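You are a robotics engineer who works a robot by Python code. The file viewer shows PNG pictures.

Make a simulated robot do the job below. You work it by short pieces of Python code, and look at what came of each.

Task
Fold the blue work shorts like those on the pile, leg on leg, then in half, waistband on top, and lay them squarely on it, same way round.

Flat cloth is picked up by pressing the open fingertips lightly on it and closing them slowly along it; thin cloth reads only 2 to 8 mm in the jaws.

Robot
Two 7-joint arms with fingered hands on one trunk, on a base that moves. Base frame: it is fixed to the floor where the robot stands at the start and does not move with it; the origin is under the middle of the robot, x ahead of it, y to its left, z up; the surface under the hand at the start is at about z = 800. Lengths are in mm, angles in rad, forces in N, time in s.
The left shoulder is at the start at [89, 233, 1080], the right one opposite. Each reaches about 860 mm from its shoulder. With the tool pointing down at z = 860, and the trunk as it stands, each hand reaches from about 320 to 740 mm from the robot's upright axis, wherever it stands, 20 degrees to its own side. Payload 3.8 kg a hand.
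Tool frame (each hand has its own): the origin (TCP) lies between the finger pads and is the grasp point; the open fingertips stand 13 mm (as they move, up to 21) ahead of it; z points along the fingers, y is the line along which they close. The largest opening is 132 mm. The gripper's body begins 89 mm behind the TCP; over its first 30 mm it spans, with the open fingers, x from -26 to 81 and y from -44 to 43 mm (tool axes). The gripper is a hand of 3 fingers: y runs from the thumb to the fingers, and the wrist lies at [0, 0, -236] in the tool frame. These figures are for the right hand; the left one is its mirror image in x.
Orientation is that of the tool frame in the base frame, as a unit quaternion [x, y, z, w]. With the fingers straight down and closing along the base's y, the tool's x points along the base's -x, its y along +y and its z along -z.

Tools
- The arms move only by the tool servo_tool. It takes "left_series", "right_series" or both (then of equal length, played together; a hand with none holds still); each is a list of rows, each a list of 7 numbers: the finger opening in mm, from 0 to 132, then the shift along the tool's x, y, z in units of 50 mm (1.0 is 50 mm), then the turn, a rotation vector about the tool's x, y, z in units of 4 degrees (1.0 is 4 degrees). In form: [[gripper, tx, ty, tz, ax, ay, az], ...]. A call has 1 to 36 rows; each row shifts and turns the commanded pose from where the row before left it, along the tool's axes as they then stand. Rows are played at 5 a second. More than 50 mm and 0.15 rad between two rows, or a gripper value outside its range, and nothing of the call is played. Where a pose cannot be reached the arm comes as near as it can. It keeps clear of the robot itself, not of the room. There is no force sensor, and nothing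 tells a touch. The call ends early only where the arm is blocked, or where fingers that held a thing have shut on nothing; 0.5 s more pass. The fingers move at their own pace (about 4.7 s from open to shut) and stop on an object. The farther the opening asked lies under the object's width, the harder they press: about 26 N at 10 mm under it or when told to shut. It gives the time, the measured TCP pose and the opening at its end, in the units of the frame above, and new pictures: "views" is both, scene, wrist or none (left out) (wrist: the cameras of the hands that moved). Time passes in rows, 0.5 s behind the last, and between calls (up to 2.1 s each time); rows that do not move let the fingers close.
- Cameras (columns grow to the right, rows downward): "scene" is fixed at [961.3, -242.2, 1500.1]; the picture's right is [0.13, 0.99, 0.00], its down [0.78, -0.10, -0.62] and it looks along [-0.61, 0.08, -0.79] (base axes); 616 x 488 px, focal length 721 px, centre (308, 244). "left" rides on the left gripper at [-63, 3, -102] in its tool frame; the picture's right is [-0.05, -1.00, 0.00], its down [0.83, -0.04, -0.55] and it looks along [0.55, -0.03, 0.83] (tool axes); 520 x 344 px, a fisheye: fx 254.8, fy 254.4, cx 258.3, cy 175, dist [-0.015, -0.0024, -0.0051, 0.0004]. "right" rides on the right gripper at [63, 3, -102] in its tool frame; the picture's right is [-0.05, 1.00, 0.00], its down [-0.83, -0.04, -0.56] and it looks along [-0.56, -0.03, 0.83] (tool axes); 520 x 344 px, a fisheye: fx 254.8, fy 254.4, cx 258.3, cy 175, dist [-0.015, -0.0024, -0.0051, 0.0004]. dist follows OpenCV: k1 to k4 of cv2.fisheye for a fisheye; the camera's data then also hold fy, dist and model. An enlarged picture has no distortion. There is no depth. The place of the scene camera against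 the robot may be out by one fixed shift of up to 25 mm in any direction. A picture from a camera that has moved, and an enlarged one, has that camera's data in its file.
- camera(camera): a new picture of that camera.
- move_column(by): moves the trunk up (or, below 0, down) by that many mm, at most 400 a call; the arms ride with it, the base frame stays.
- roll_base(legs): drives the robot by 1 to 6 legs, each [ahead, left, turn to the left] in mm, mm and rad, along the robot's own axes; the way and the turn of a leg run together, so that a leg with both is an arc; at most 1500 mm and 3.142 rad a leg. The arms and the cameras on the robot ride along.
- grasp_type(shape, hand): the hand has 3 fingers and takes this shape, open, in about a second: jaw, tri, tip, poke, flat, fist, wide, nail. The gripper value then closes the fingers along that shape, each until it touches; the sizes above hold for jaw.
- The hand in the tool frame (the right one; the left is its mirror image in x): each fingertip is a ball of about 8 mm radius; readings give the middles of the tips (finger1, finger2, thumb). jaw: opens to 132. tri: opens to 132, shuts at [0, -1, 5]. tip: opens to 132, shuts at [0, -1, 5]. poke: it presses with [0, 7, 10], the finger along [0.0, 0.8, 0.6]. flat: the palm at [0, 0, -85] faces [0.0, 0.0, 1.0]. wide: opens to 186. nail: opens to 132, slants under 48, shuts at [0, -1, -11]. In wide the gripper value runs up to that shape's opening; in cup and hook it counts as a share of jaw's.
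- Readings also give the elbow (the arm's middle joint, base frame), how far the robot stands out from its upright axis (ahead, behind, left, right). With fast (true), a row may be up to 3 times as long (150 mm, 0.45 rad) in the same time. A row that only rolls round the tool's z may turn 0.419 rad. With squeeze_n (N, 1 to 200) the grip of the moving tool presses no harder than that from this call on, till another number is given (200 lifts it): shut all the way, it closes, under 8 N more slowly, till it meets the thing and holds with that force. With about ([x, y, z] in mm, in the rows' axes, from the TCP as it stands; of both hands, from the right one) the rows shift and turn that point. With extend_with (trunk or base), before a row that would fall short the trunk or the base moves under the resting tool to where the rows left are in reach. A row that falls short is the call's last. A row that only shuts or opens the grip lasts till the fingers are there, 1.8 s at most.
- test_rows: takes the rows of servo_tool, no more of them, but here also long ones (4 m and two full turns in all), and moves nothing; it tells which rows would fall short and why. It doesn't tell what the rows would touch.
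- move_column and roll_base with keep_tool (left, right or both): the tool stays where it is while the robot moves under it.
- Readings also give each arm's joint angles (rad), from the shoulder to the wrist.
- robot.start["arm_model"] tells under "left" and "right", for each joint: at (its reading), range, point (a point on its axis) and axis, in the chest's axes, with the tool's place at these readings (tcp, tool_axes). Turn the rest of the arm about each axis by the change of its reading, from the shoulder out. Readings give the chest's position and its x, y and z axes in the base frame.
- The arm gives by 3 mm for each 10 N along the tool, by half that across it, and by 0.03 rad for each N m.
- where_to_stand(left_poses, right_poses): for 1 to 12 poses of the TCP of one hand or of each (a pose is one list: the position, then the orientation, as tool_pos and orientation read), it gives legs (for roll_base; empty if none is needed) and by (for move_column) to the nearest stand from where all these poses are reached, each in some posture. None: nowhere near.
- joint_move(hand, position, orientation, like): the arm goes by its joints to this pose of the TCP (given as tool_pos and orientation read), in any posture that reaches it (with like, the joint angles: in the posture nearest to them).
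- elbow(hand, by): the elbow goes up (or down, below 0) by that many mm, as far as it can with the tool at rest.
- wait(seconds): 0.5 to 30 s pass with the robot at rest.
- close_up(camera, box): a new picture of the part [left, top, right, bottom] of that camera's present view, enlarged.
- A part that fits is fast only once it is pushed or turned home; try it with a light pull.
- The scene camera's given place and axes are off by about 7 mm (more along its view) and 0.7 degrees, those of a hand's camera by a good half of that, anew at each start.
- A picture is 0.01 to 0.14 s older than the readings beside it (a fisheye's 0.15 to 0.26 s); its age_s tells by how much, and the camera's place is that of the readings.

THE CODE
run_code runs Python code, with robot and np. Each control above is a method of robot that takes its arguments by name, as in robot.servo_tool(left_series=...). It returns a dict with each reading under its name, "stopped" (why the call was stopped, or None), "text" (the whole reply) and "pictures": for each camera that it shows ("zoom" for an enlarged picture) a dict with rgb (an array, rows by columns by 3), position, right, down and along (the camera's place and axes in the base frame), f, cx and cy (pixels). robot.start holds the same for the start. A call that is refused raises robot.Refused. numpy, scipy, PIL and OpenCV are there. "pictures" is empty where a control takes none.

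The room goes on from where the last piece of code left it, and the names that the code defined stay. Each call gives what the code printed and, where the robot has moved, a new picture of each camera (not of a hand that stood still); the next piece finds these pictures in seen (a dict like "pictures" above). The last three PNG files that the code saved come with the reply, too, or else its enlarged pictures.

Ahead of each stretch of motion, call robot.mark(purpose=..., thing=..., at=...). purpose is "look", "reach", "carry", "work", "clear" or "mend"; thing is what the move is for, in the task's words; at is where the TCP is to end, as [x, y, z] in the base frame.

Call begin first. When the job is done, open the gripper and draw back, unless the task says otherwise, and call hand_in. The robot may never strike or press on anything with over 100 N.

Request:
begin()

```text
The code runs in /workdir/runs/start0.
time_s: 0.0
left_tool_pos: [505.3, 55.2, 1032.4]
left_orientation: [-0.001, 1.0, -0.001, -0.003]
left_width: 131.9
left_shape: jaw
left_fingertips: [[-11.0, 74.8, 5.2], [12.0, 73.6, 4.5], [-0.1, -74.2, 3.2]]
left_joint angles: [2.307, 0.866, -1.248, 1.517, -1.23, 1.794, -0.351]
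left_elbow: [380.0, 316.0, 1194.1]
right_tool_pos: [447.5, -410.3, 1040.8]
right_orientation: [-0.003, 1.0, 0.003, 0.001]
right_width: 131.9
right_shape: jaw
right_fingertips: [[11.8, 73.8, 4.9], [-11.5, 74.0, 5.3], [0.3, -75.3, 4.2]]
right_joint angles: [2.615, 1.778, -1.773, 1.737, -1.194, 1.813, 2.054]
right_elbow: [181.2, -521.9, 1194.0]
trunk travel left (down, up): [-368.0, 113.0]
robot x, y, heading: [2.4, -0.4, -0.002]
stands out: [590.0, 280.0, 380.0, 590.0]
chest position: [42.7, -0.0, 1067.5]
chest axes: [[0.8877, 0.0, -0.4605], [0.0, 1.0, 0.0], [0.4605, 0.0, 0.8877]]
at 0 s; pictures: scene, right, left
```

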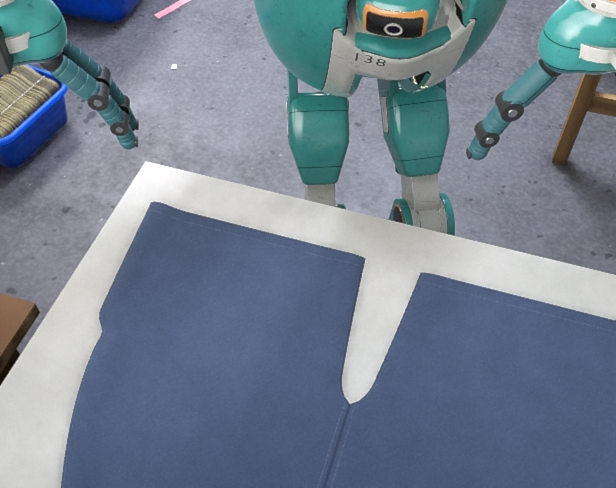

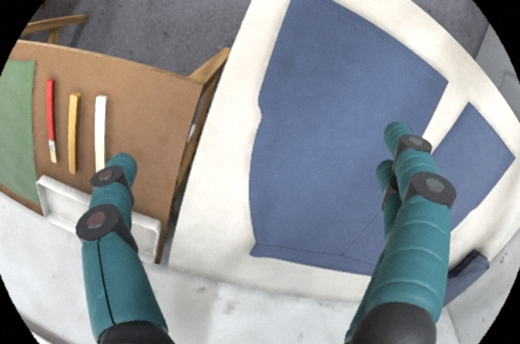

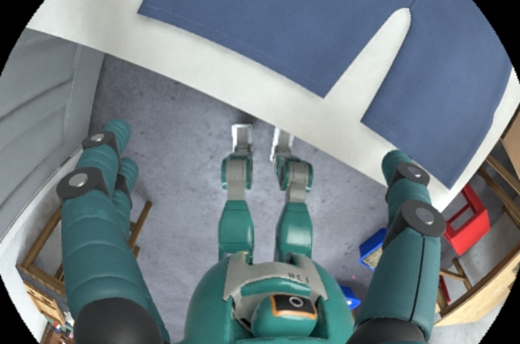

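```python
from PIL import Image
import cv2
print(robot.start.keys())
for k,p in robot.start['pictures'].items():
    print(k,{a:(b if a!='rgb' else b.shape) for a,b in p.items()})
print(robot.start['arm_model'])
for k,p in robot.start['pictures'].items():
    im=Image.fromarray(p['rgb']); im=im.resize((im.width*2,im.height*2),Image.LANCZOS); im.save(f'{k}0.png')
```

```text
dict_keys(['stopped', 'text', 'time_s', 'left_tool_pos', 'left_orientation', 'left_width', 'left_shape', 'left_fingertips', 'left_joint angles', 'left_elbow', 'right_tool_pos', 'right_orientation', 'right_width', 'right_shape', 'right_fingertips', 'right_joint angles', 'right_elbow', 'trunk travel left (down, up)', 'robot x, y, heading', 'stands out', 'chest position', 'chest axes', 'pictures', 'arm_model'])
scene {'position': array([ 961.3, -242.2, 1500.1]), 'right': array([0.1268, 0.9919, 0.    ]), 'down': array([ 0.7803, -0.0998, -0.6173]), 'along': array([-0.6124,  0.0783, -0.7867]), 'f': 720.9, 'cx': 308.0, 'cy': 244.0, 'age_s': 0.102, 'rgb': (488, 616, 3)}
right {'position': array([ 384.3, -407.4, 1142.8]), 'right': array([0.0469, 0.9989, 0.0064]), 'down': array([ 0.8296, -0.0425,  0.5569]), 'along': array([ 0.5565, -0.0207, -0.8306]), 'f': 254.8, 'cx': 258.3, 'cy': 175.0, 'fy': 254.4, 'dist': array([-0.015 , -0.0024, -0.0051,  0.0004]), 'model': 'fisheye', 'age_s': 0.2, 'rgb': (344, 520, 3)}
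left {'position': array([ 568.1,   58.1, 1134.4]), 'right': array([ 0.0532, -0.9986,  0.0014]), 'down': array([-0.8277, -0.0434,  0.5595]), 'along': array([-0.5586, -0.031 , -0.8289]), 'f': 254.8, 'cx': 258.3, 'cy': 175.0, 'fy': 254.4, 'dist': array([-0.015 , -0.0024, -0.0051,  0.0004]), 'model': 'fisheye', 'age_s': 0.176, 'rgb': (344, 520, 3)}
{'left': {'at': [2.3068, 0.86533, -1.24861, 1.51599, -1.22976, 1.7935, -0.35081], 'range': [[-1.15192, 2.96706], [-0.40143, 2.56563], [-2.56563, 2.56563], [0.03491, 2.51327], [-2.86234, 2.86234], [-2.00713, 2.00713], [-3.00197, 3.00197]], 'point': [[20.0, 173.9, 0.0], [35.1, 232.8, 32.6], [95.7, 266.1, 100.3], [241.7, 316.2, 267.5], [278.8, 240.7, 321.1], [318.9, 55.5, 392.2], [344.0, 55.4, 343.2]], 'axis': [[0.0, -0.9553, -0.2955], [-0.6713, -0.219, 0.7081], [-0.6258, -0.3443, -0.6998], [0.7625, -0.0813, -0.6419], [-0.1981, 0.9151, -0.3513], [0.8355, 0.3451, 0.4277], [-0.4562, 0.0015, 0.8899]], 'slides': [False, False, False, False, False, False, False], 'tcp': [426.8, 55.2, 181.8], 'tool_axes': [[-0.8899, -0.0015, -0.4562], [-0.0006, 1.0, -0.0021], [0.4562, -0.0015, -0.8899]]}, 'right': {'at': [2.61468, 1.77814, -1.77325, 1.7366, -1.19381, 1.81287, 2.05495], 'range': [[-1.15192, 2.96706], [-0.40143, 2.56563], [-2.56563, 2.56563], [0.03491, 2.51327], [-2.86234, 2.86234], [-2.00713, 2.00713], [-3.00197, 3.00197]], 'point': [[20.0, -173.9, 0.0], [30.3, -231.7, 36.3], [34.8, -321.4, 72.2], [64.9, -521.7, 176.0], [131.2, -504.0, 248.4], [262.2, -411.9, 372.1], [287.6, -411.6, 323.4]], 'axis': [[0.0, -0.9553, 0.2955], [0.8644, -0.1486, -0.4804], [0.0465, -0.9276, 0.3706], [-0.7461, 0.2145, 0.6304], [0.6475, 0.4547, 0.6116], [-0.4193, 0.8827, -0.2124], [0.4627, 0.0064, -0.8865]], 'slides': [False, False, False, False, False, False, False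], 'tcp': [371.5, -410.4, 162.6], 'tool_axes': [[-0.8865, -0.0052, -0.4627], [-0.0076, 1.0, 0.0033], [0.4627, 0.0064, -0.8865]]}}
at 0 s; pictures: scene0.png, right0.png, left0.png
```

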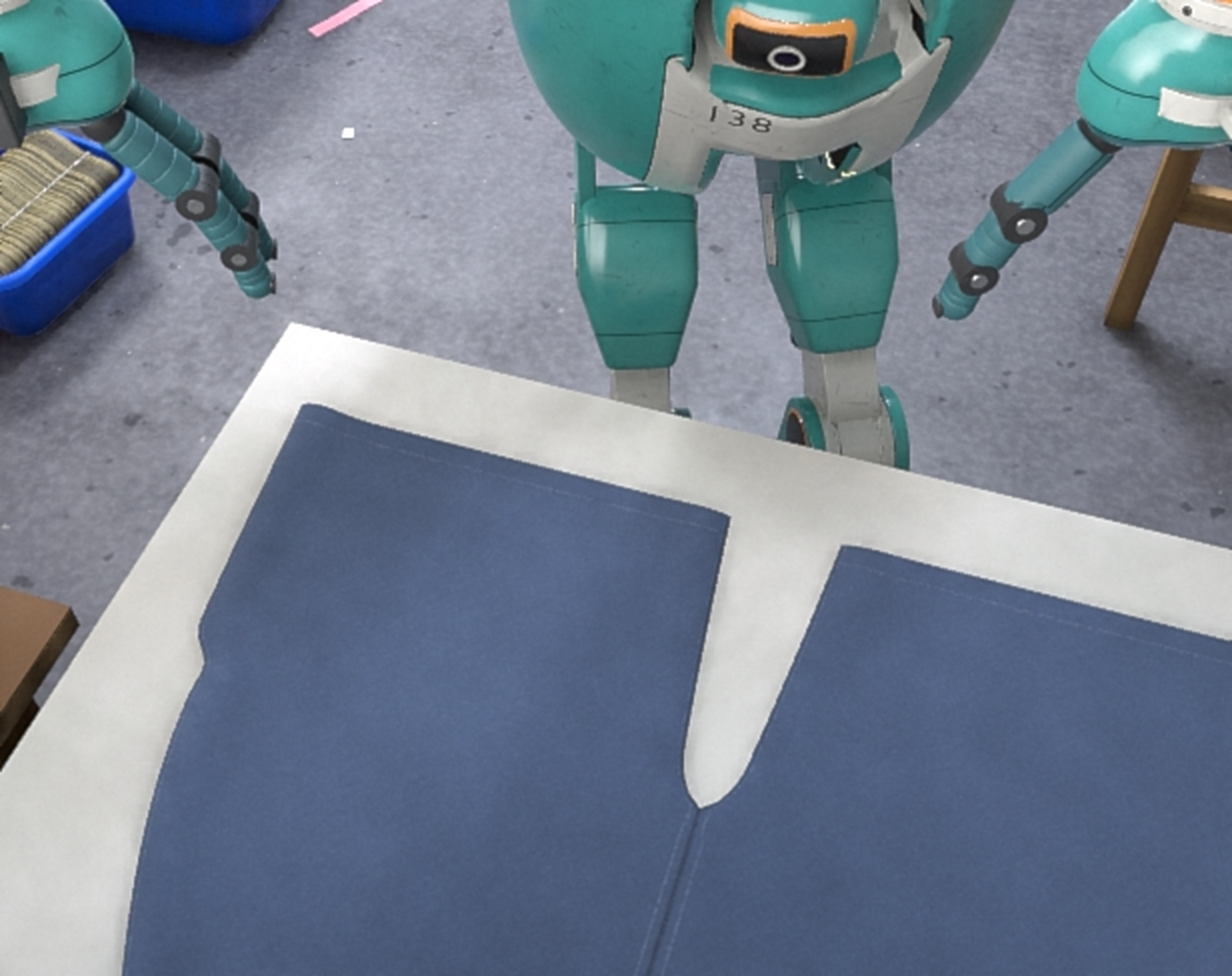

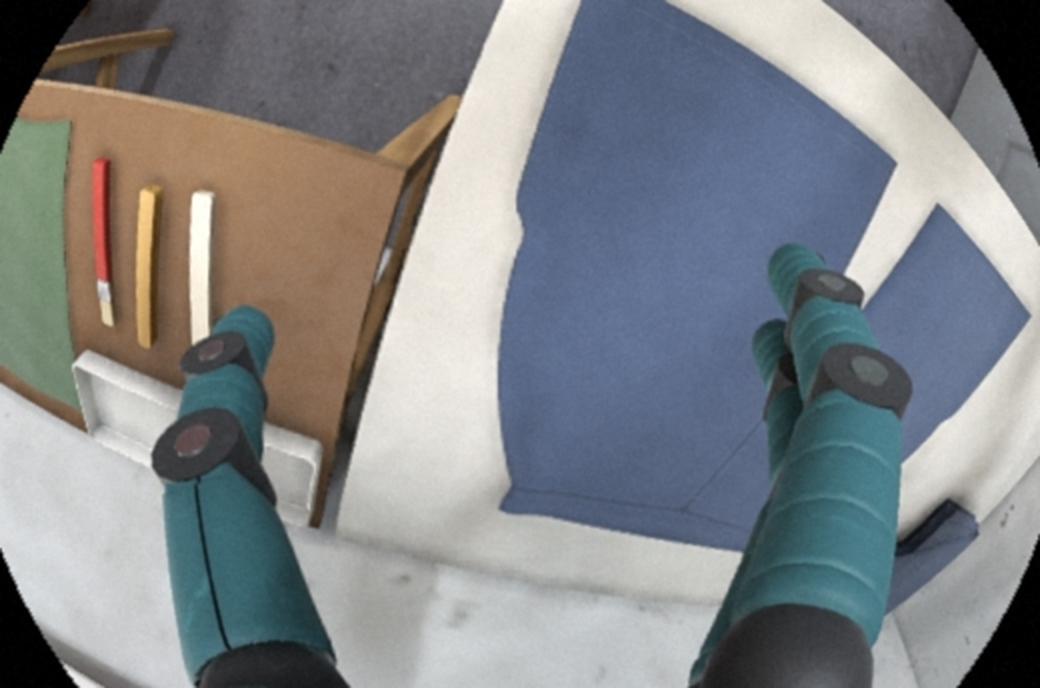

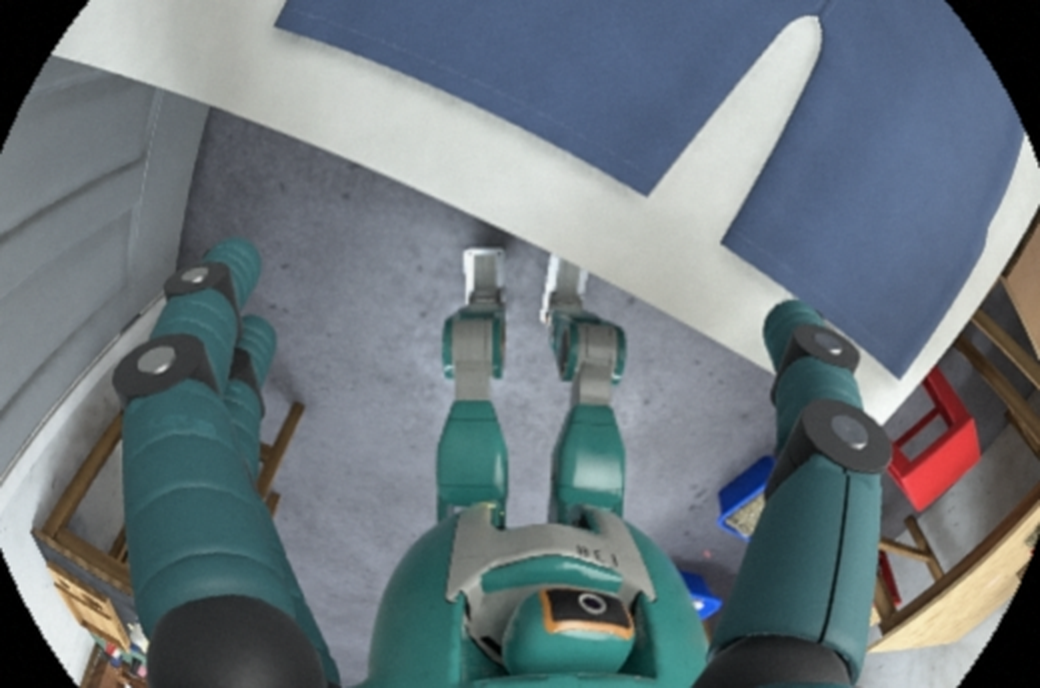

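```python
from scipy.spatial.transform import Rotation as Rot
from PIL import ImageDraw
def proj(p,P):
    P=np.asarray(P,float); d=P-p['position']
    x=d@p['right']; y=d@p['down']; z=d@p['along']
    if p.get('model')=='fisheye':
        r=np.hypot(x,y); th=np.arctan2(r,z); k=p['dist']
        td=th*(1+k[0]*th**2+k[1]*th**4+k[2]*th**6+k[3]*th**8)
        s=td/np.maximum(r,1e-9)
        u=p['cx']+p['f']*x*s; v=p['cy']+p['fy']*y*s
        bad=th>1.35
    else:
        u=p['cx']+p['f']*x/z; v=p['cy']+p.get('fy',p['f'])*y/z; bad=z<=0
    u=np.where(bad,-1e4,u); v=np.where(bad,-1e4,v)
    return np.stack([u,v],-1)
def ray(p,u,v):
    x=(u-p['cx'])/p['f']; y=(v-p['cy'])/p.get('fy',p['f'])
    if p.get('model')=='fisheye':
        td=np.hypot(x,y); k=p['dist']; th=td
        for _ in range(30): th=td/(1+k[0]*th**2+k[1]*th**4+k[2]*th**6+k[3]*th**8)
        s=np.sin(th)/max(td,1e-9); d=p['right']*x*s+p['down']*y*s+p['along']*np.cos(th)
    else: d=p['right']*x+p['down']*y+p['along']
    return d/np.linalg.norm(d)
def hit(p,u,v,z=800):
    d=ray(p,u,v); t=(z-p['position'][2])/d[2]; return p['position']+t*d
def ortho(p,z=800,xr=(200,1200),yr=(-650,750),s=0.8,name=None,grid=100):
    # top view: up = +x, left = +y
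    H=int((xr[1]-xr[0])*s); W=int((yr[1]-yr[0])*s)
    X=xr[1]-(np.arange(H)+.5)/s; Y=yr[1]-(np.arange(W)+.5)/s
    YY,XX=np.meshgrid(Y,X); P=np.stack([XX,YY,np.full_like(XX,z)],-1)
    uv=proj(p,P).astype(np.float32)
    im=cv2.remap(p['rgb'],uv[...,0],uv[...,1],cv2.INTER_CUBIC)
    I=Image.fromarray(im); 
    if grid:
        d=ImageDraw.Draw(I,'RGBA')
        for x in range(int(np.ceil(xr[0]/grid)*grid),int(xr[1])+1,grid):
            r=(xr[1]-x)*s; d.line([(0,r),(W,r)],fill=(255,255,0,70)); d.text((2,r),str(x),fill=(255,0,0,255))
        for y in range(int(np.ceil(yr[0]/grid)*grid),int(yr[1])+1,grid):
            c=(yr[1]-y)*s; d.line([(c,0),(c,H)],fill=(255,255,0,70)); d.text((c,2),str(y),fill=(255,0,0,255))
    if name: I.save(name)
    return I
S0=robot.start['pictures']
for k in S0: ortho(S0[k],name=f'o_{k}.png')
```

```text
at 0 s; pictures: o_scene.png, o_right.png, o_left.png
```

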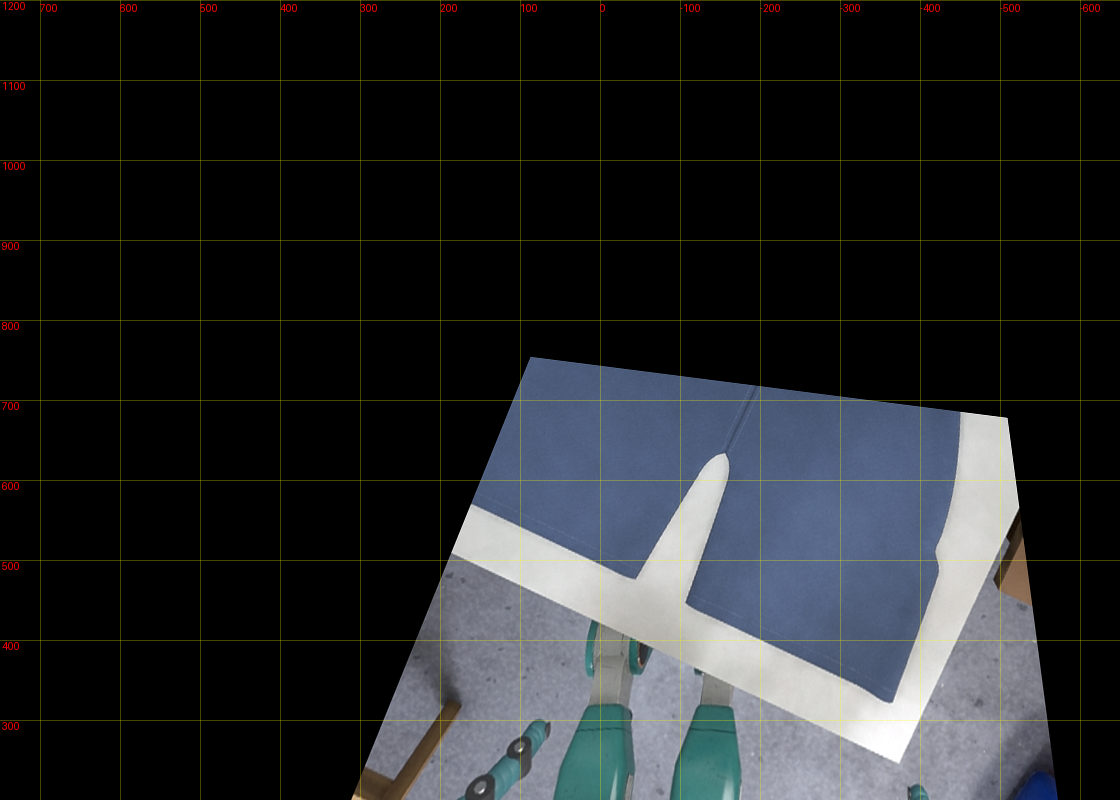

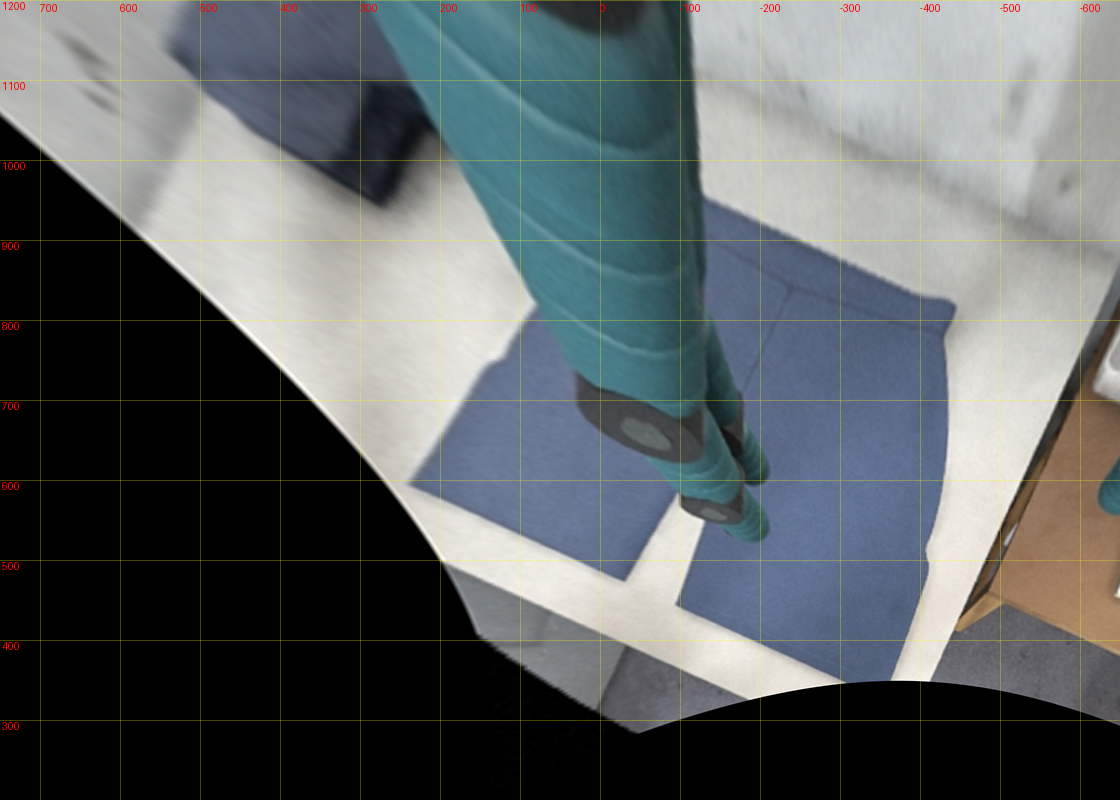

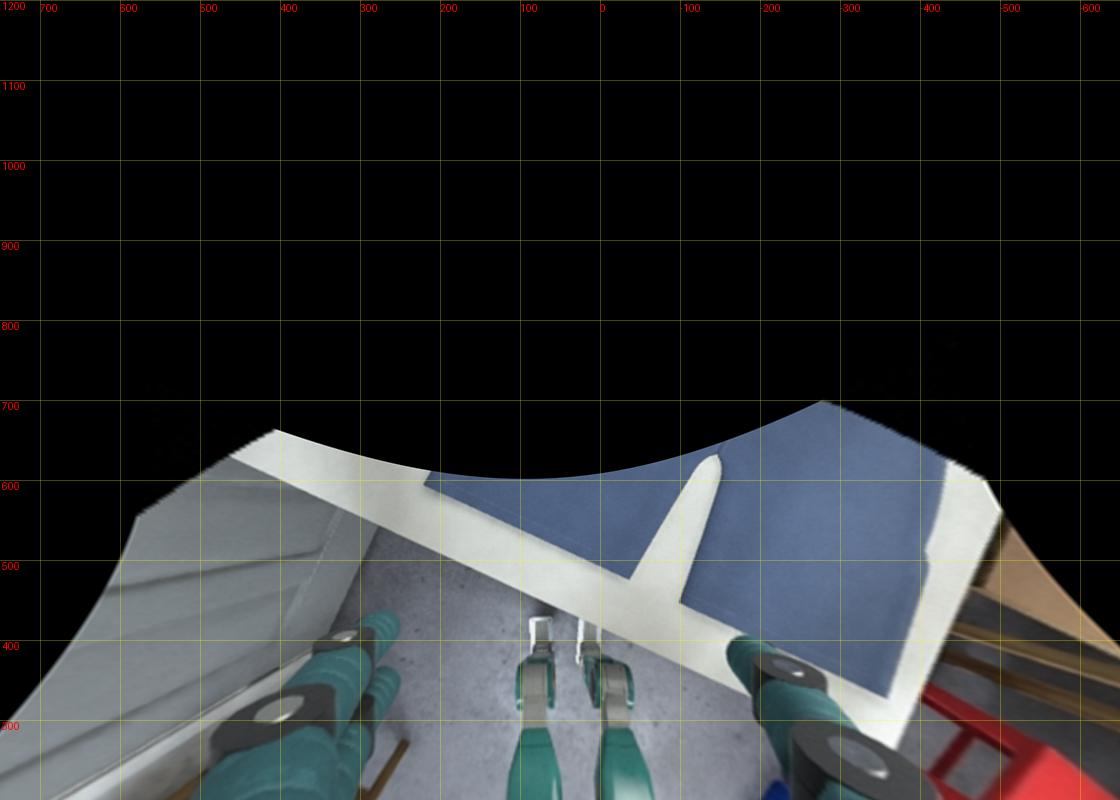

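```python
z1=robot.close_up(camera='right',box=[420,220,520,320])['pictures']['zoom']
z2=robot.close_up(camera='right',box=[230,180,400,310])['pictures']['zoom']
z3=robot.close_up(camera='right',box=[400,60,520,260])['pictures']['zoom']
print({a:(b if a!='rgb' else b.shape) for a,b in z1.items()})
```

```text
{'position': array([ 384.3, -407.4, 1142.8]), 'right': array([0.0469, 0.9989, 0.0064]), 'down': array([ 0.8296, -0.0425,  0.5569]), 'along': array([ 0.5565, -0.0207, -0.8306]), 'f': 268.9, 'cx': -56.7, 'cy': -56.7, 'age_s': 0.2, 'rgb': (520, 520, 3)}
at 0 s; pictures: 002_zoom.png, 003_zoom.png, 004_zoom.png
```

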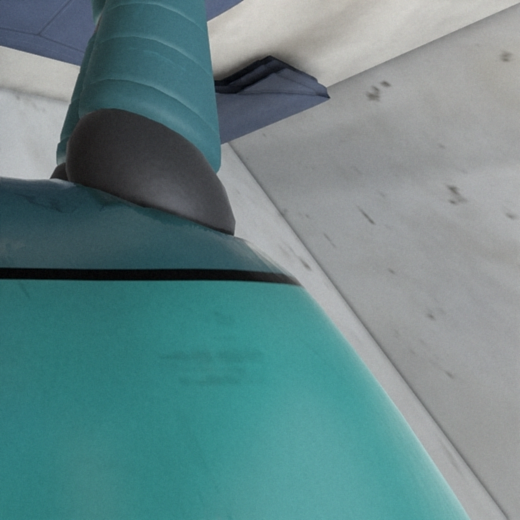

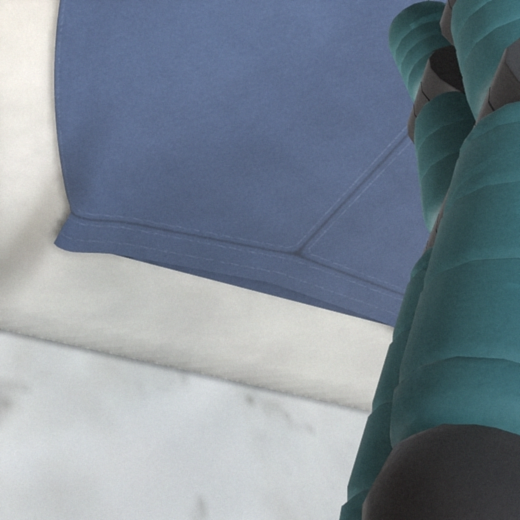

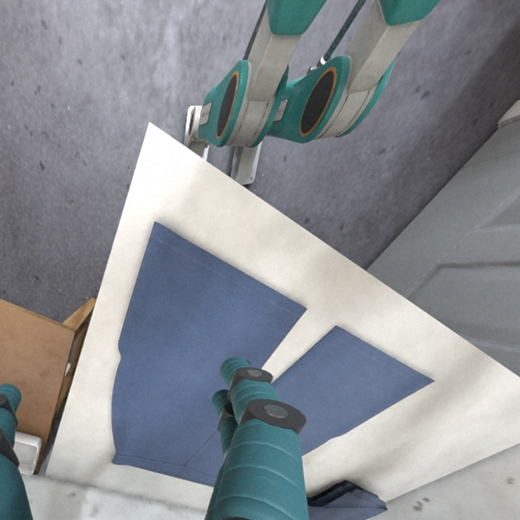

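```python
z1=robot.close_up(camera='right',box=[445,245,492,292])['pictures']['zoom']
print({a:(b if a!='rgb' else b.shape) for a,b in z1.items()})
z2=robot.close_up(camera='right',box=[455,248,485,278])['pictures']['zoom']
print({a:(b if a!='rgb' else b.shape) for a,b in z2.items()})
z4=robot.close_up(camera='right',box=[440,275,470,305])['pictures']['zoom']
```

```text
{'position': array([ 384.3, -407.4, 1142.8]), 'right': array([0.0469, 0.9989, 0.0064]), 'down': array([ 0.8296, -0.0425,  0.5569]), 'along': array([ 0.5565, -0.0207, -0.8306]), 'f': 835.6, 'cx': -792.9, 'cy': -218.2, 'age_s': 0.2, 'rgb': (520, 520, 3)}
{'position': array([ 384.3, -407.4, 1142.8]), 'right': array([0.0469, 0.9989, 0.0064]), 'down': array([ 0.8296, -0.0425,  0.5569]), 'along': array([ 0.5565, -0.0207, -0.8306]), 'f': 1362.7, 'cx': -1410.5, 'cy': -441.4, 'age_s': 0.2, 'rgb': (520, 520, 3)}
at 0 s; pictures: 005_zoom.png, 006_zoom.png, 007_zoom.png
```

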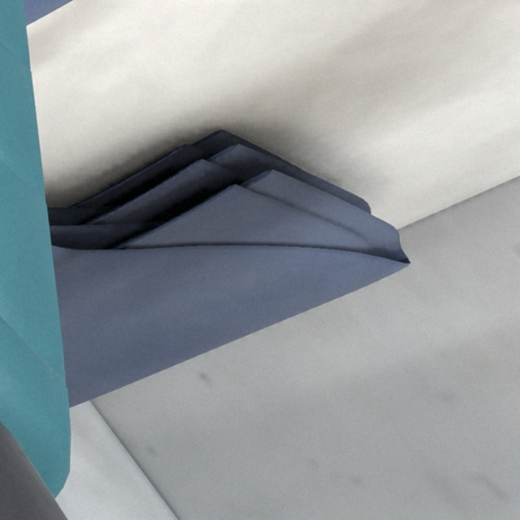

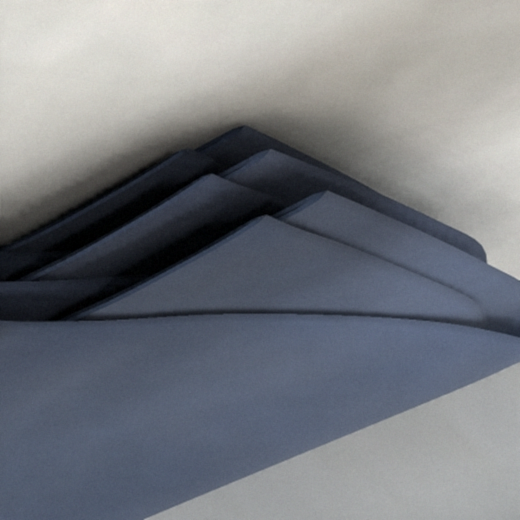

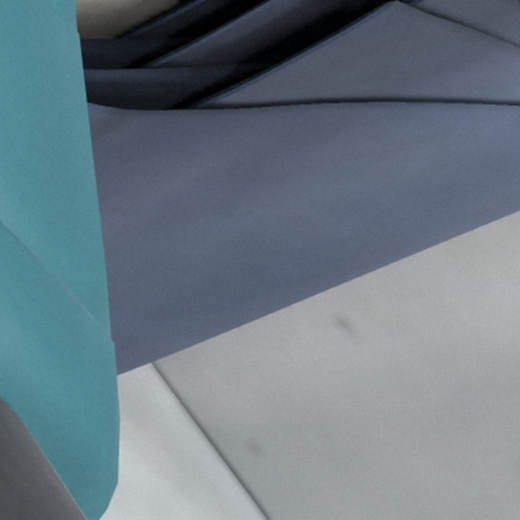

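```python
za=robot.close_up(camera='left',box=[170,100,370,344])['pictures']['zoom']
zb=robot.close_up(camera='scene',box=[240,0,520,250])['pictures']['zoom']
zc=robot.close_up(camera='right',box=[330,0,520,150])['pictures']['zoom']
for z in (za,zb,zc): print({a:(b if a!='rgb' else b.shape) for a,b in z.items()})
```

```text
{'position': array([ 568.1,   58.1, 1134.4]), 'right': array([ 0.0532, -0.9986,  0.0014]), 'down': array([-0.8277, -0.0434,  0.5595]), 'along': array([-0.5586, -0.031 , -0.8289]), 'f': 434.5, 'cx': 230.2, 'cy': 142.1, 'age_s': 0.176, 'rgb': (520, 520, 3)}
{'position': array([ 961.3, -242.2, 1500.1]), 'right': array([0.1268, 0.9919, 0.    ]), 'down': array([ 0.7803, -0.0998, -0.6173]), 'along': array([-0.6124,  0.0783, -0.7867]), 'f': 1407.2, 'cx': 167.5, 'cy': 476.3, 'age_s': 0.102, 'rgb': (488, 616, 3)}
{'position': array([ 384.3, -407.4, 1142.8]), 'right': array([0.0469, 0.9989, 0.0064]), 'down': array([ 0.8296, -0.0425,  0.5569]), 'along': array([ 0.5565, -0.0207, -0.8306]), 'f': 254.5, 'cx': -26.0, 'cy': 545.6, 'age_s': 0.2, 'rgb': (520, 520, 3)}
at 0 s; pictures: 008_zoom.png, 009_zoom.png, 010_zoom.png
```

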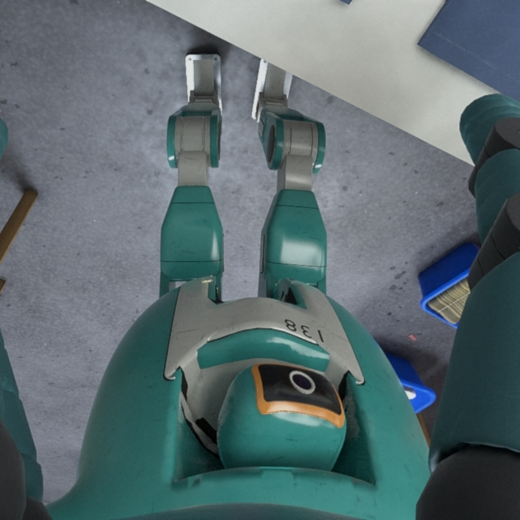

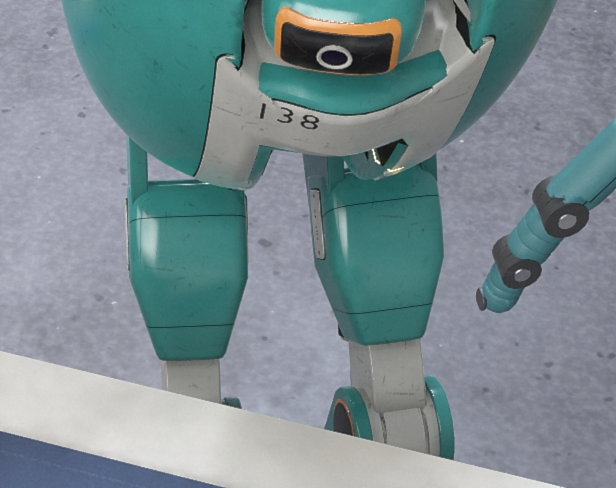

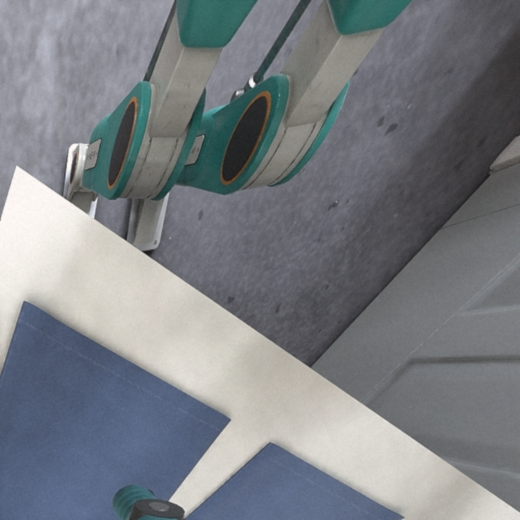

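```python
def tri(obs):
    A=np.zeros((3,3)); b=np.zeros(3)
    for p,u,v in obs:
        d=ray(p,u,v); M=np.eye(3)-np.outer(d,d); A+=M; b+=M@p['position']
    X=np.linalg.solve(A,b)
    res=[np.linalg.norm(np.cross(ray(p,u,v),X-p['position'])) for p,u,v in obs]
    return X.round(1),np.round(res,1)
print('lens',tri([(za,301,382),(zb,334,55)]))
print('3',tri([(za,305,330),(zb,286,117)]))
print('plate bottom',tri([(za,250,298),(zb,312,153)]))
print('left thigh end',tri([(za,193,187),(zb,383,343)]))
print('right thigh end',tri([(za,296,190),(zb,190,358)]))
print('left knee',tri([(za,195,122),(zc,262,184)]))
print('left toe',hit(za,204,55,20))
sc,L0,R0=S0['scene'],S0['left'],S0['right']
print('R inner hem',tri([(sc,364.5,258),(L0,361,121.5),(R0,448,81)]))
print('L inner hem',tri([(sc,421,273),(L0,324.5,98),(R0,469,102)]))
print('crotch',tri([(sc,350,403),(L0,409.5,8)]))
print('R outer hem',tri([(sc,151.5,202),(L0,450,190)]))
print('L outer hem',tri([(R0,515,157.5),(L0,137.5,13)]))
```

```text
lens (array([172. , -27.8, 929.2]), array([0.7, 0.7]))
3 (array([133.8, -48.5, 851.9]), array([1.4, 1.4]))
plate bottom (array([ 3.470e+01, -4.000e-01,  7.373e+02]), array([3.6, 3.6]))
left thigh end (array([ -2.7, 102.9, 451.5]), array([2.8, 2.8]))
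right thigh end (array([  24.5, -100.4,  483.2]), array([1., 1.]))
left knee (array([138.5, 101.2, 438.7]), array([2.4, 2.4]))
left toe [ 99.33289312 102.99460915  20.        ]
R inner hem (array([ 445.2, -102.4,  801.4]), array([5.1, 2.1, 5.1]))
L inner hem (array([475.6, -39.2, 803.3]), array([6. , 1.6, 5.8]))
crotch (array([ 632. , -153.6,  794.2]), array([2.2, 2.2]))
R outer hem (array([ 322.9, -364.4,  798.6]), array([1.5, 1.5]))
L outer hem (array([589.5, 214.8, 811.4]), array([3., 3.]))
at 0 s; pictures: none, as the robot has not moved
```

```python
TH=np.radians(-25.1)
RT=np.array([[np.cos(TH),-np.sin(TH),0],[np.sin(TH),np.cos(TH),0],[0,0,1]])  # table->base
def T(P): return np.asarray(P,float)@RT      # base->table
def B(P): return np.asarray(P,float)@RT.T    # table->base
def orthoT(p,z=800,ur=(300,1150),vr=(-300,1100),s=0.8,name=None,grid=100):
    H=int((ur[1]-ur[0])*s); W=int((vr[1]-vr[0])*s)
    X=ur[1]-(np.arange(H)+.5)/s; Y=vr[1]-(np.arange(W)+.5)/s
    YY,XX=np.meshgrid(Y,X); P=B(np.stack([XX,YY,np.full_like(XX,z)],-1))
    uv=proj(p,P).astype(np.float32)
    im=cv2.remap(p['rgb'],uv[...,0],uv[...,1],cv2.INTER_CUBIC)
    I=Image.fromarray(im)
    if grid:
        d=ImageDraw.Draw(I,'RGBA')
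        for x in range(int(np.ceil(ur[0]/grid)*grid),int(ur[1])+1,grid):
            r=(ur[1]-x)*s; d.line([(0,r),(W,r)],fill=(255,255,0,70)); d.text((2,r),str(x),fill=(255,0,0,255))
        for y in range(int(np.ceil(vr[0]/grid)*grid),int(vr[1])+1,grid):
            c=(vr[1]-y)*s; d.line([(c,0),(c,H)],fill=(255,255,0,70)); d.text((c,2),str(y),fill=(255,0,0,255))
    if name: I.save(name)
    return I
np.set_printoptions(suppress=True,precision=1,linewidth=150)
for nm,(u,v),z in [('bottom hem corner',(221,131),803),('bottom hem far',(48,209),803),('bottom fold near',(370,210),803),('table left edge',(400,230),800),('table left edge2',(519,176),800),
                   ('top hem corner',(273,170),845),('top fold near',(410,263),855),('top fold far',(70,405),855),('room corner',(90,402),860)]:
    print(nm,T(hit(z1,u,v,z)))
zw=robot.close_up(camera='right',box=[230,150,520,330])['pictures']['zoom']
orthoT(R0,name='a.png'); orthoT(z3,name='b.png'); orthoT(z1,ur=(600,1200),vr=(500,1150),s=1.3,z=830,name='c.png')
```

```text
bottom hem corner [734.8 640.6 803. ]
bottom hem far [849.9 617.9 803. ]
bottom fold near [759.3 848.7 803. ]
table left edge [770.7 912.3 800. ]
table left edge2 [691.1 910.4 800. ]
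top hem corner [723.6 608.8 845. ]
top fold near [754.7 787.7 855. ]
top fold far [1008.7  784.1  855. ]
room corner [989.9 777.  860. ]
at 0 s; pictures: a.png, b.png, c.png
```

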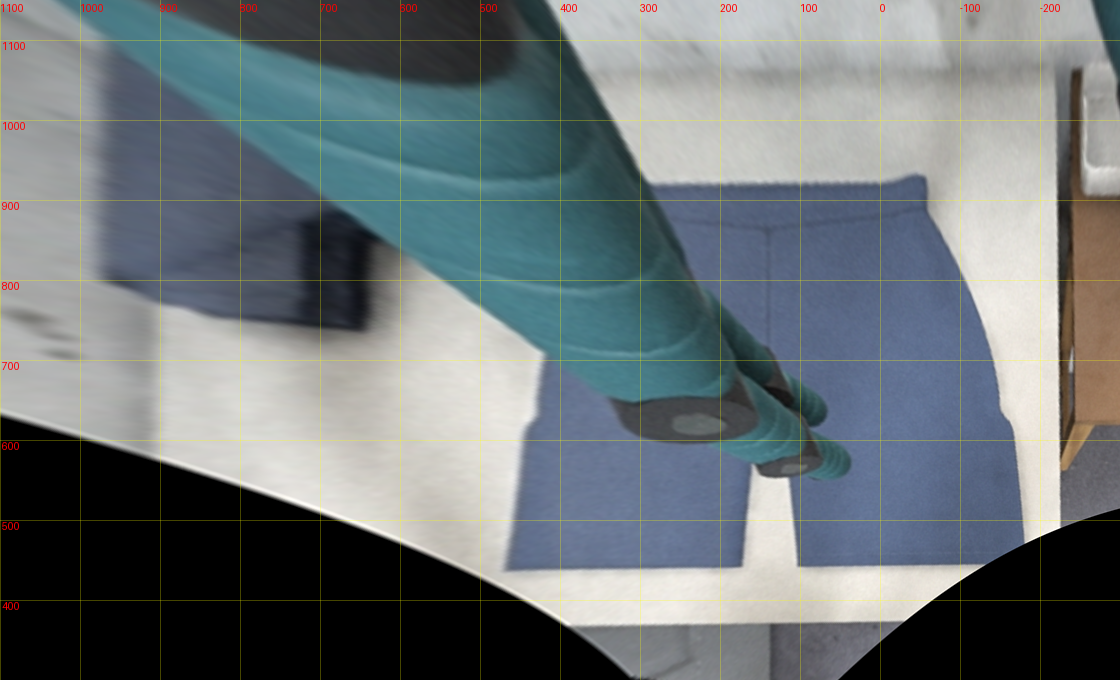

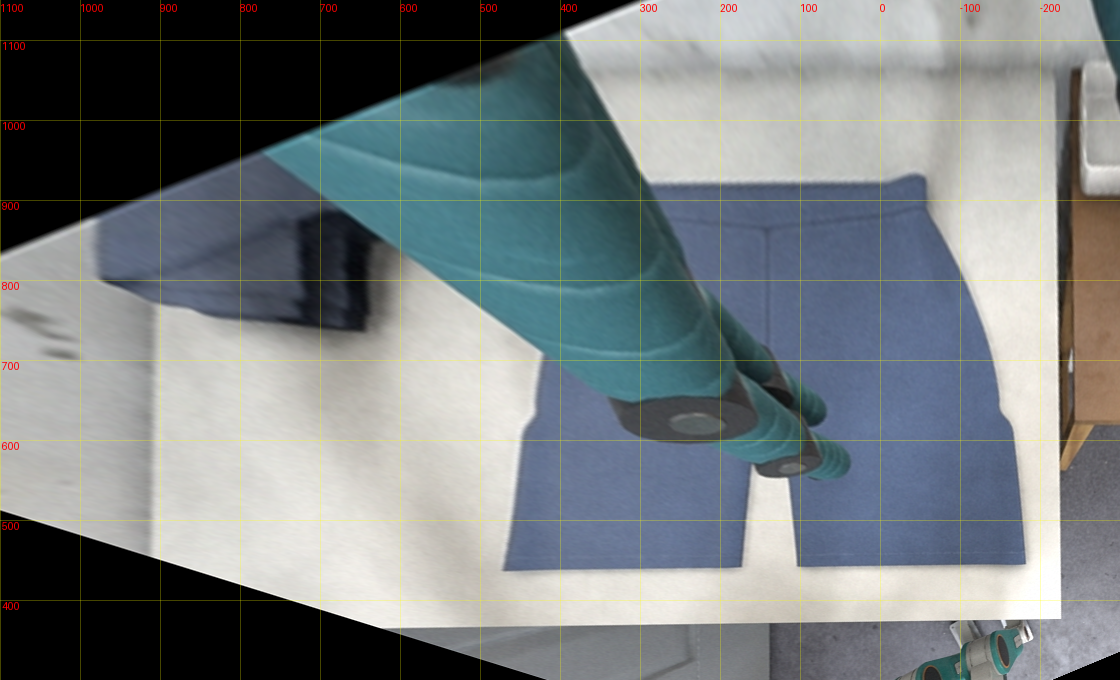

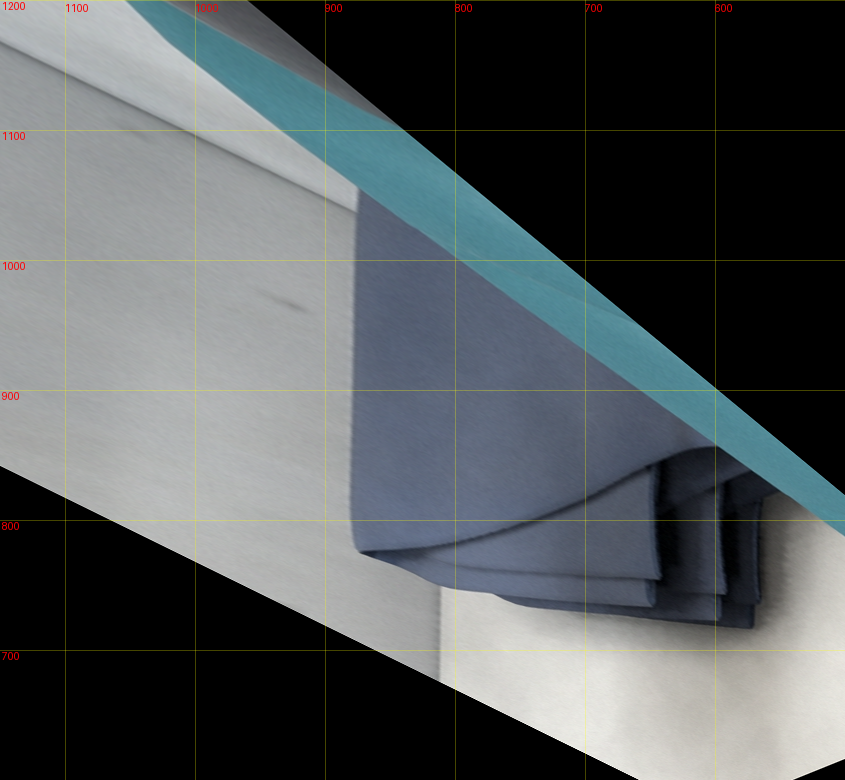

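```python
orthoT(L0,z=0,ur=(-900,900),vr=(-900,1400),s=0.45,name='a.png',grid=200)
orthoT(zc,z=0,ur=(-900,900),vr=(-900,1400),s=0.45,name='b.png',grid=200)
def frame(zdir,ydir):
    z=np.array(zdir,float); z/=np.linalg.norm(z); y=np.array(ydir,float); y-=z*(y@z); y/=np.linalg.norm(y)
    return np.stack([np.cross(y,z),y,z],1)
def poseT(p,R): return list(B(p))+list(Rot.from_matrix(RT@R).as_quat())
def tilt(az,t): 
    az=np.radians(az);t=np.radians(t); return np.array([np.cos(az)*np.sin(t),np.sin(az)*np.sin(t),-np.cos(t)])
for t in (0,20,40,60):
    r=robot.where_to_stand(right_poses=[poseT([1000,860,850],frame(tilt(0,t),[0,1,0]))],left_poses=[poseT([790,860,850],frame(tilt(0,t),[0,1,0]))])
    print(t,r['text'])
for t in (0,20,40):
    r=robot.where_to_stand(right_poses=[poseT([900,-30,813],frame(tilt(0,t),[0,1,0]))])
    print(t,r['text'])
```

```text
0 legs: None
by: None
20 legs: None
by: None
40 legs: [[450.0, 450.0, 0.0], [0.0, 0.0, 0.262]]
by: 0.0
60 legs: [[450.0, 375.0, 0.0], [0.0, 0.0, 0.524]]
by: 0.0
0 legs: [[300.0, 0.0, 0.0]]
by: 0.0
20 legs: [[150.0, -75.0, 0.0]]
by: 0.0
40 legs: [[75.0, 0.0, 0.0]]
by: -100.0
at 0 s; pictures: scene, a.png, b.png
```

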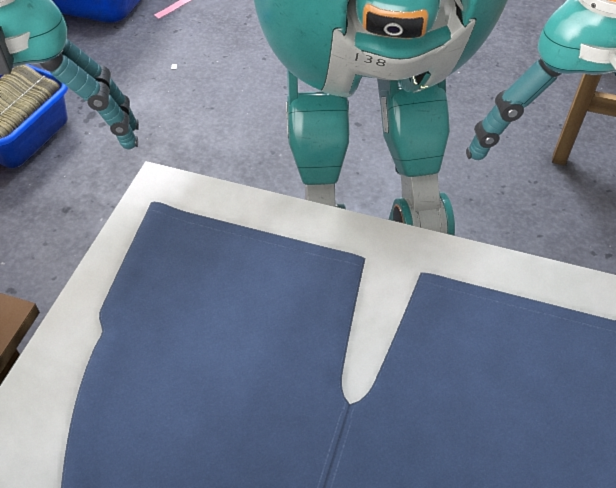

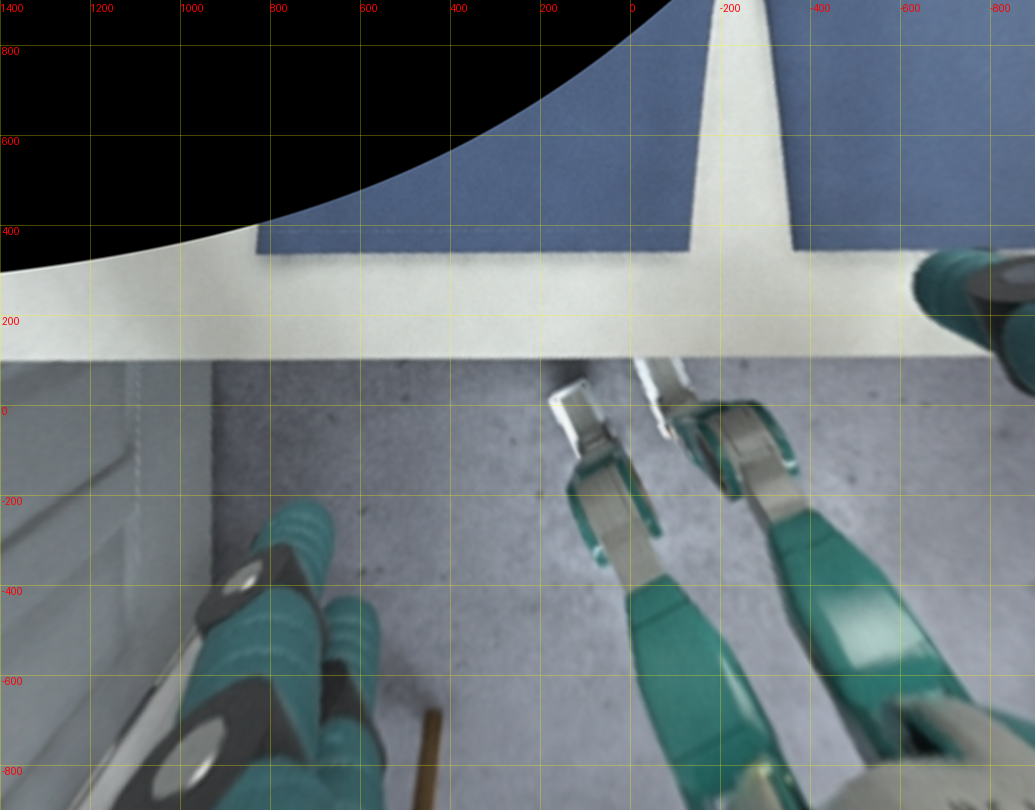

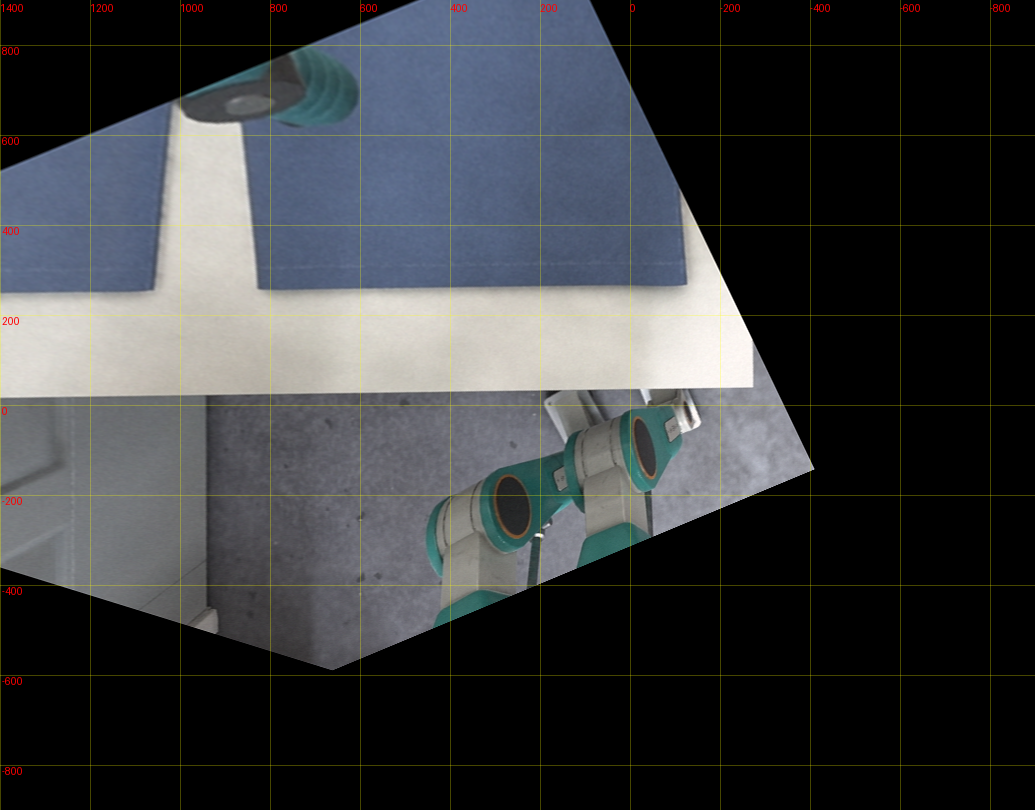

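```python
import time
def stand(**k):
    r=robot.where_to_stand(**k)
    if r['legs'] is None: return None
    x,y,h=robot_xyh
    for a,l,t in r['legs']:
        x+=a*np.cos(h)-l*np.sin(h); y+=a*np.sin(h)+l*np.cos(h); h+=t
    return T([x,y,0])[:2].round(),round(np.degrees(h-TH)),r['by']
robot_xyh=robot.start['robot x, y, heading']
t0=time.time()
for u in (800,850,900,930,960,1000,1050):
    print(u,stand(right_poses=[poseT([u,128,813],frame(tilt(0,0),[0,1,0]))]),round(time.time()-t0,1))
print(robot.start['text'])
```

```text
800 (array([206.,  96.]), 25, 0.0) 0.1
850 (array([206.,  96.]), 25, -100.0) 0.3
900 (array([274., 127.]), 25, 0.0) 0.5
930 (array([279., 295.]), 25, 0.0) 0.6
960 (array([279., 295.]), 25, 0.0) 0.8
1000 (array([243., 195.]), 55, 0.0) 0.9
1050 (array([243., 195.]), 55, 0.0) 1.1
time_s: 0.0
left_tool_pos: [505.3, 55.2, 1032.4]
left_orientation: [-0.001, 1.0, -0.001, -0.003]
left_width: 131.9
left_shape: jaw
left_fingertips: [[-11.0, 74.8, 5.2], [12.0, 73.6, 4.5], [-0.1, -74.2, 3.2]]
left_joint angles: [2.307, 0.866, -1.248, 1.517, -1.23, 1.794, -0.351]
left_elbow: [380.0, 316.0, 1194.1]
right_tool_pos: [447.5, -410.3, 1040.8]
right_orientation: [-0.003, 1.0, 0.003, 0.001]
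right_width: 131.9
right_shape: jaw
right_fingertips: [[11.8, 73.8, 4.9], [-11.5, 74.0, 5.3], [0.3, -75.3, 4.2]]
right_joint angles: [2.615, 1.778, -1.773, 1.737, -1.194, 1.813, 2.054]
right_elbow: [181.2, -521.9, 1194.0]
trunk travel left (down, up): [-368.0, 113.0]
robot x, y, heading: [2.4, -0.4, -0.002]
stands out: [590.0, 280.0, 380.0, 590.0]
chest position: [42.7, -0.0, 1067.5]
chest axes: [[0.8877, 0.0, -0.4605], [0.0, 1.0, 0.0], [0.4605, 0.0, 0.8877]]
at 0 s; pictures: scene
```

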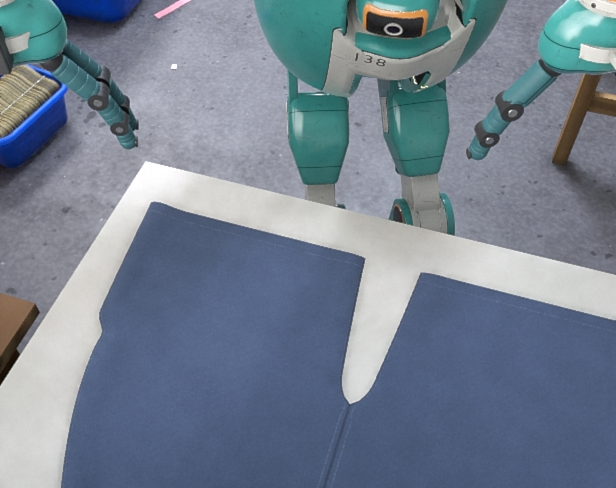

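```python
for u in (1080,1120,1160,1200,1300):
    print(u,stand(right_poses=[poseT([u,128,813],frame(tilt(0,0),[0,1,0]))]))
for v in (600,800,900):
    print('v',v,stand(right_poses=[poseT([700,v,813],frame(tilt(0,0),[0,1,0]))]), stand(left_poses=[poseT([700,v,813],frame(tilt(0,0),[0,1,0]))]))
for u in (800,850,900,950,1000):
    print('two',u,stand(right_poses=[poseT([u,-50,813],frame(tilt(0,0),[0,1,0]))],left_poses=[poseT([u,300,813],frame(tilt(0,0),[0,1,0]))]))
zd=robot.close_up(camera='left',box=[0,20,120,260])['pictures']['zoom']
ze=robot.close_up(camera='left',box=[0,0,90,110])['pictures']['zoom']
```

```text
1080 None
1120 None
1160 None
1200 None
1300 None
v 600 (array([179., 331.]), 40, 0.0) (array([274., 127.]), 25, 0.0)
v 800 (array([152., 567.]), 40, 0.0) (array([279., 295.]), 10, 0.0)
v 900 (array([220., 599.]), 40, 0.0) (array([216., 431.]), 10, 0.0)
two 800 (array([274., 127.]), 10, 0.0)
two 850 (array([274., 127.]), -5, 0.0)
two 900 (array([274., 127.]), 10, 0.0)
two 950 None
two 1000 None
at 0 s; pictures: scene, 044_zoom.png, 045_zoom.png
```

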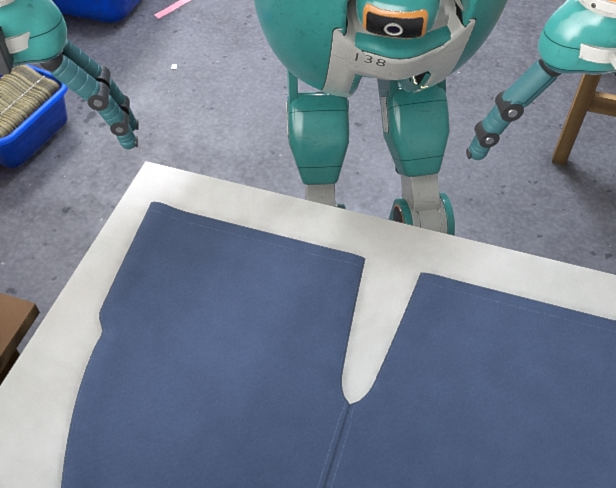

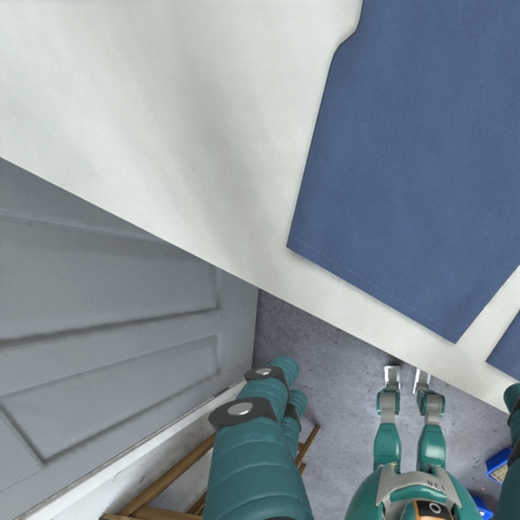

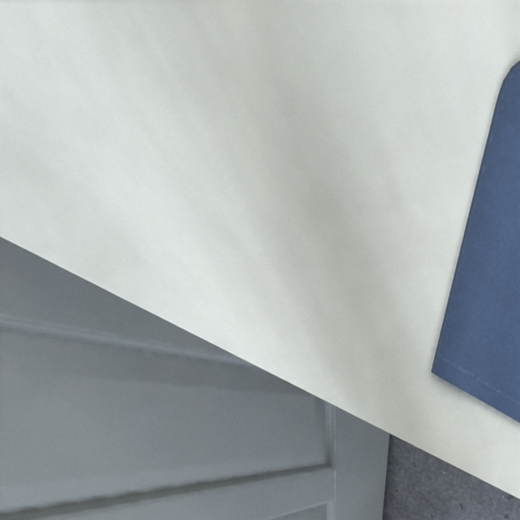

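```python
q1=robot.close_up(camera='scene',box=[120,180,230,267])['pictures']['zoom']
q2=robot.close_up(camera='scene',box=[300,330,410,417])['pictures']['zoom']
q3=robot.close_up(camera='right',box=[235,225,300,280])['pictures']['zoom']
```

```text
at 0 s; pictures: 047_zoom.png, 048_zoom.png, 049_zoom.png
```

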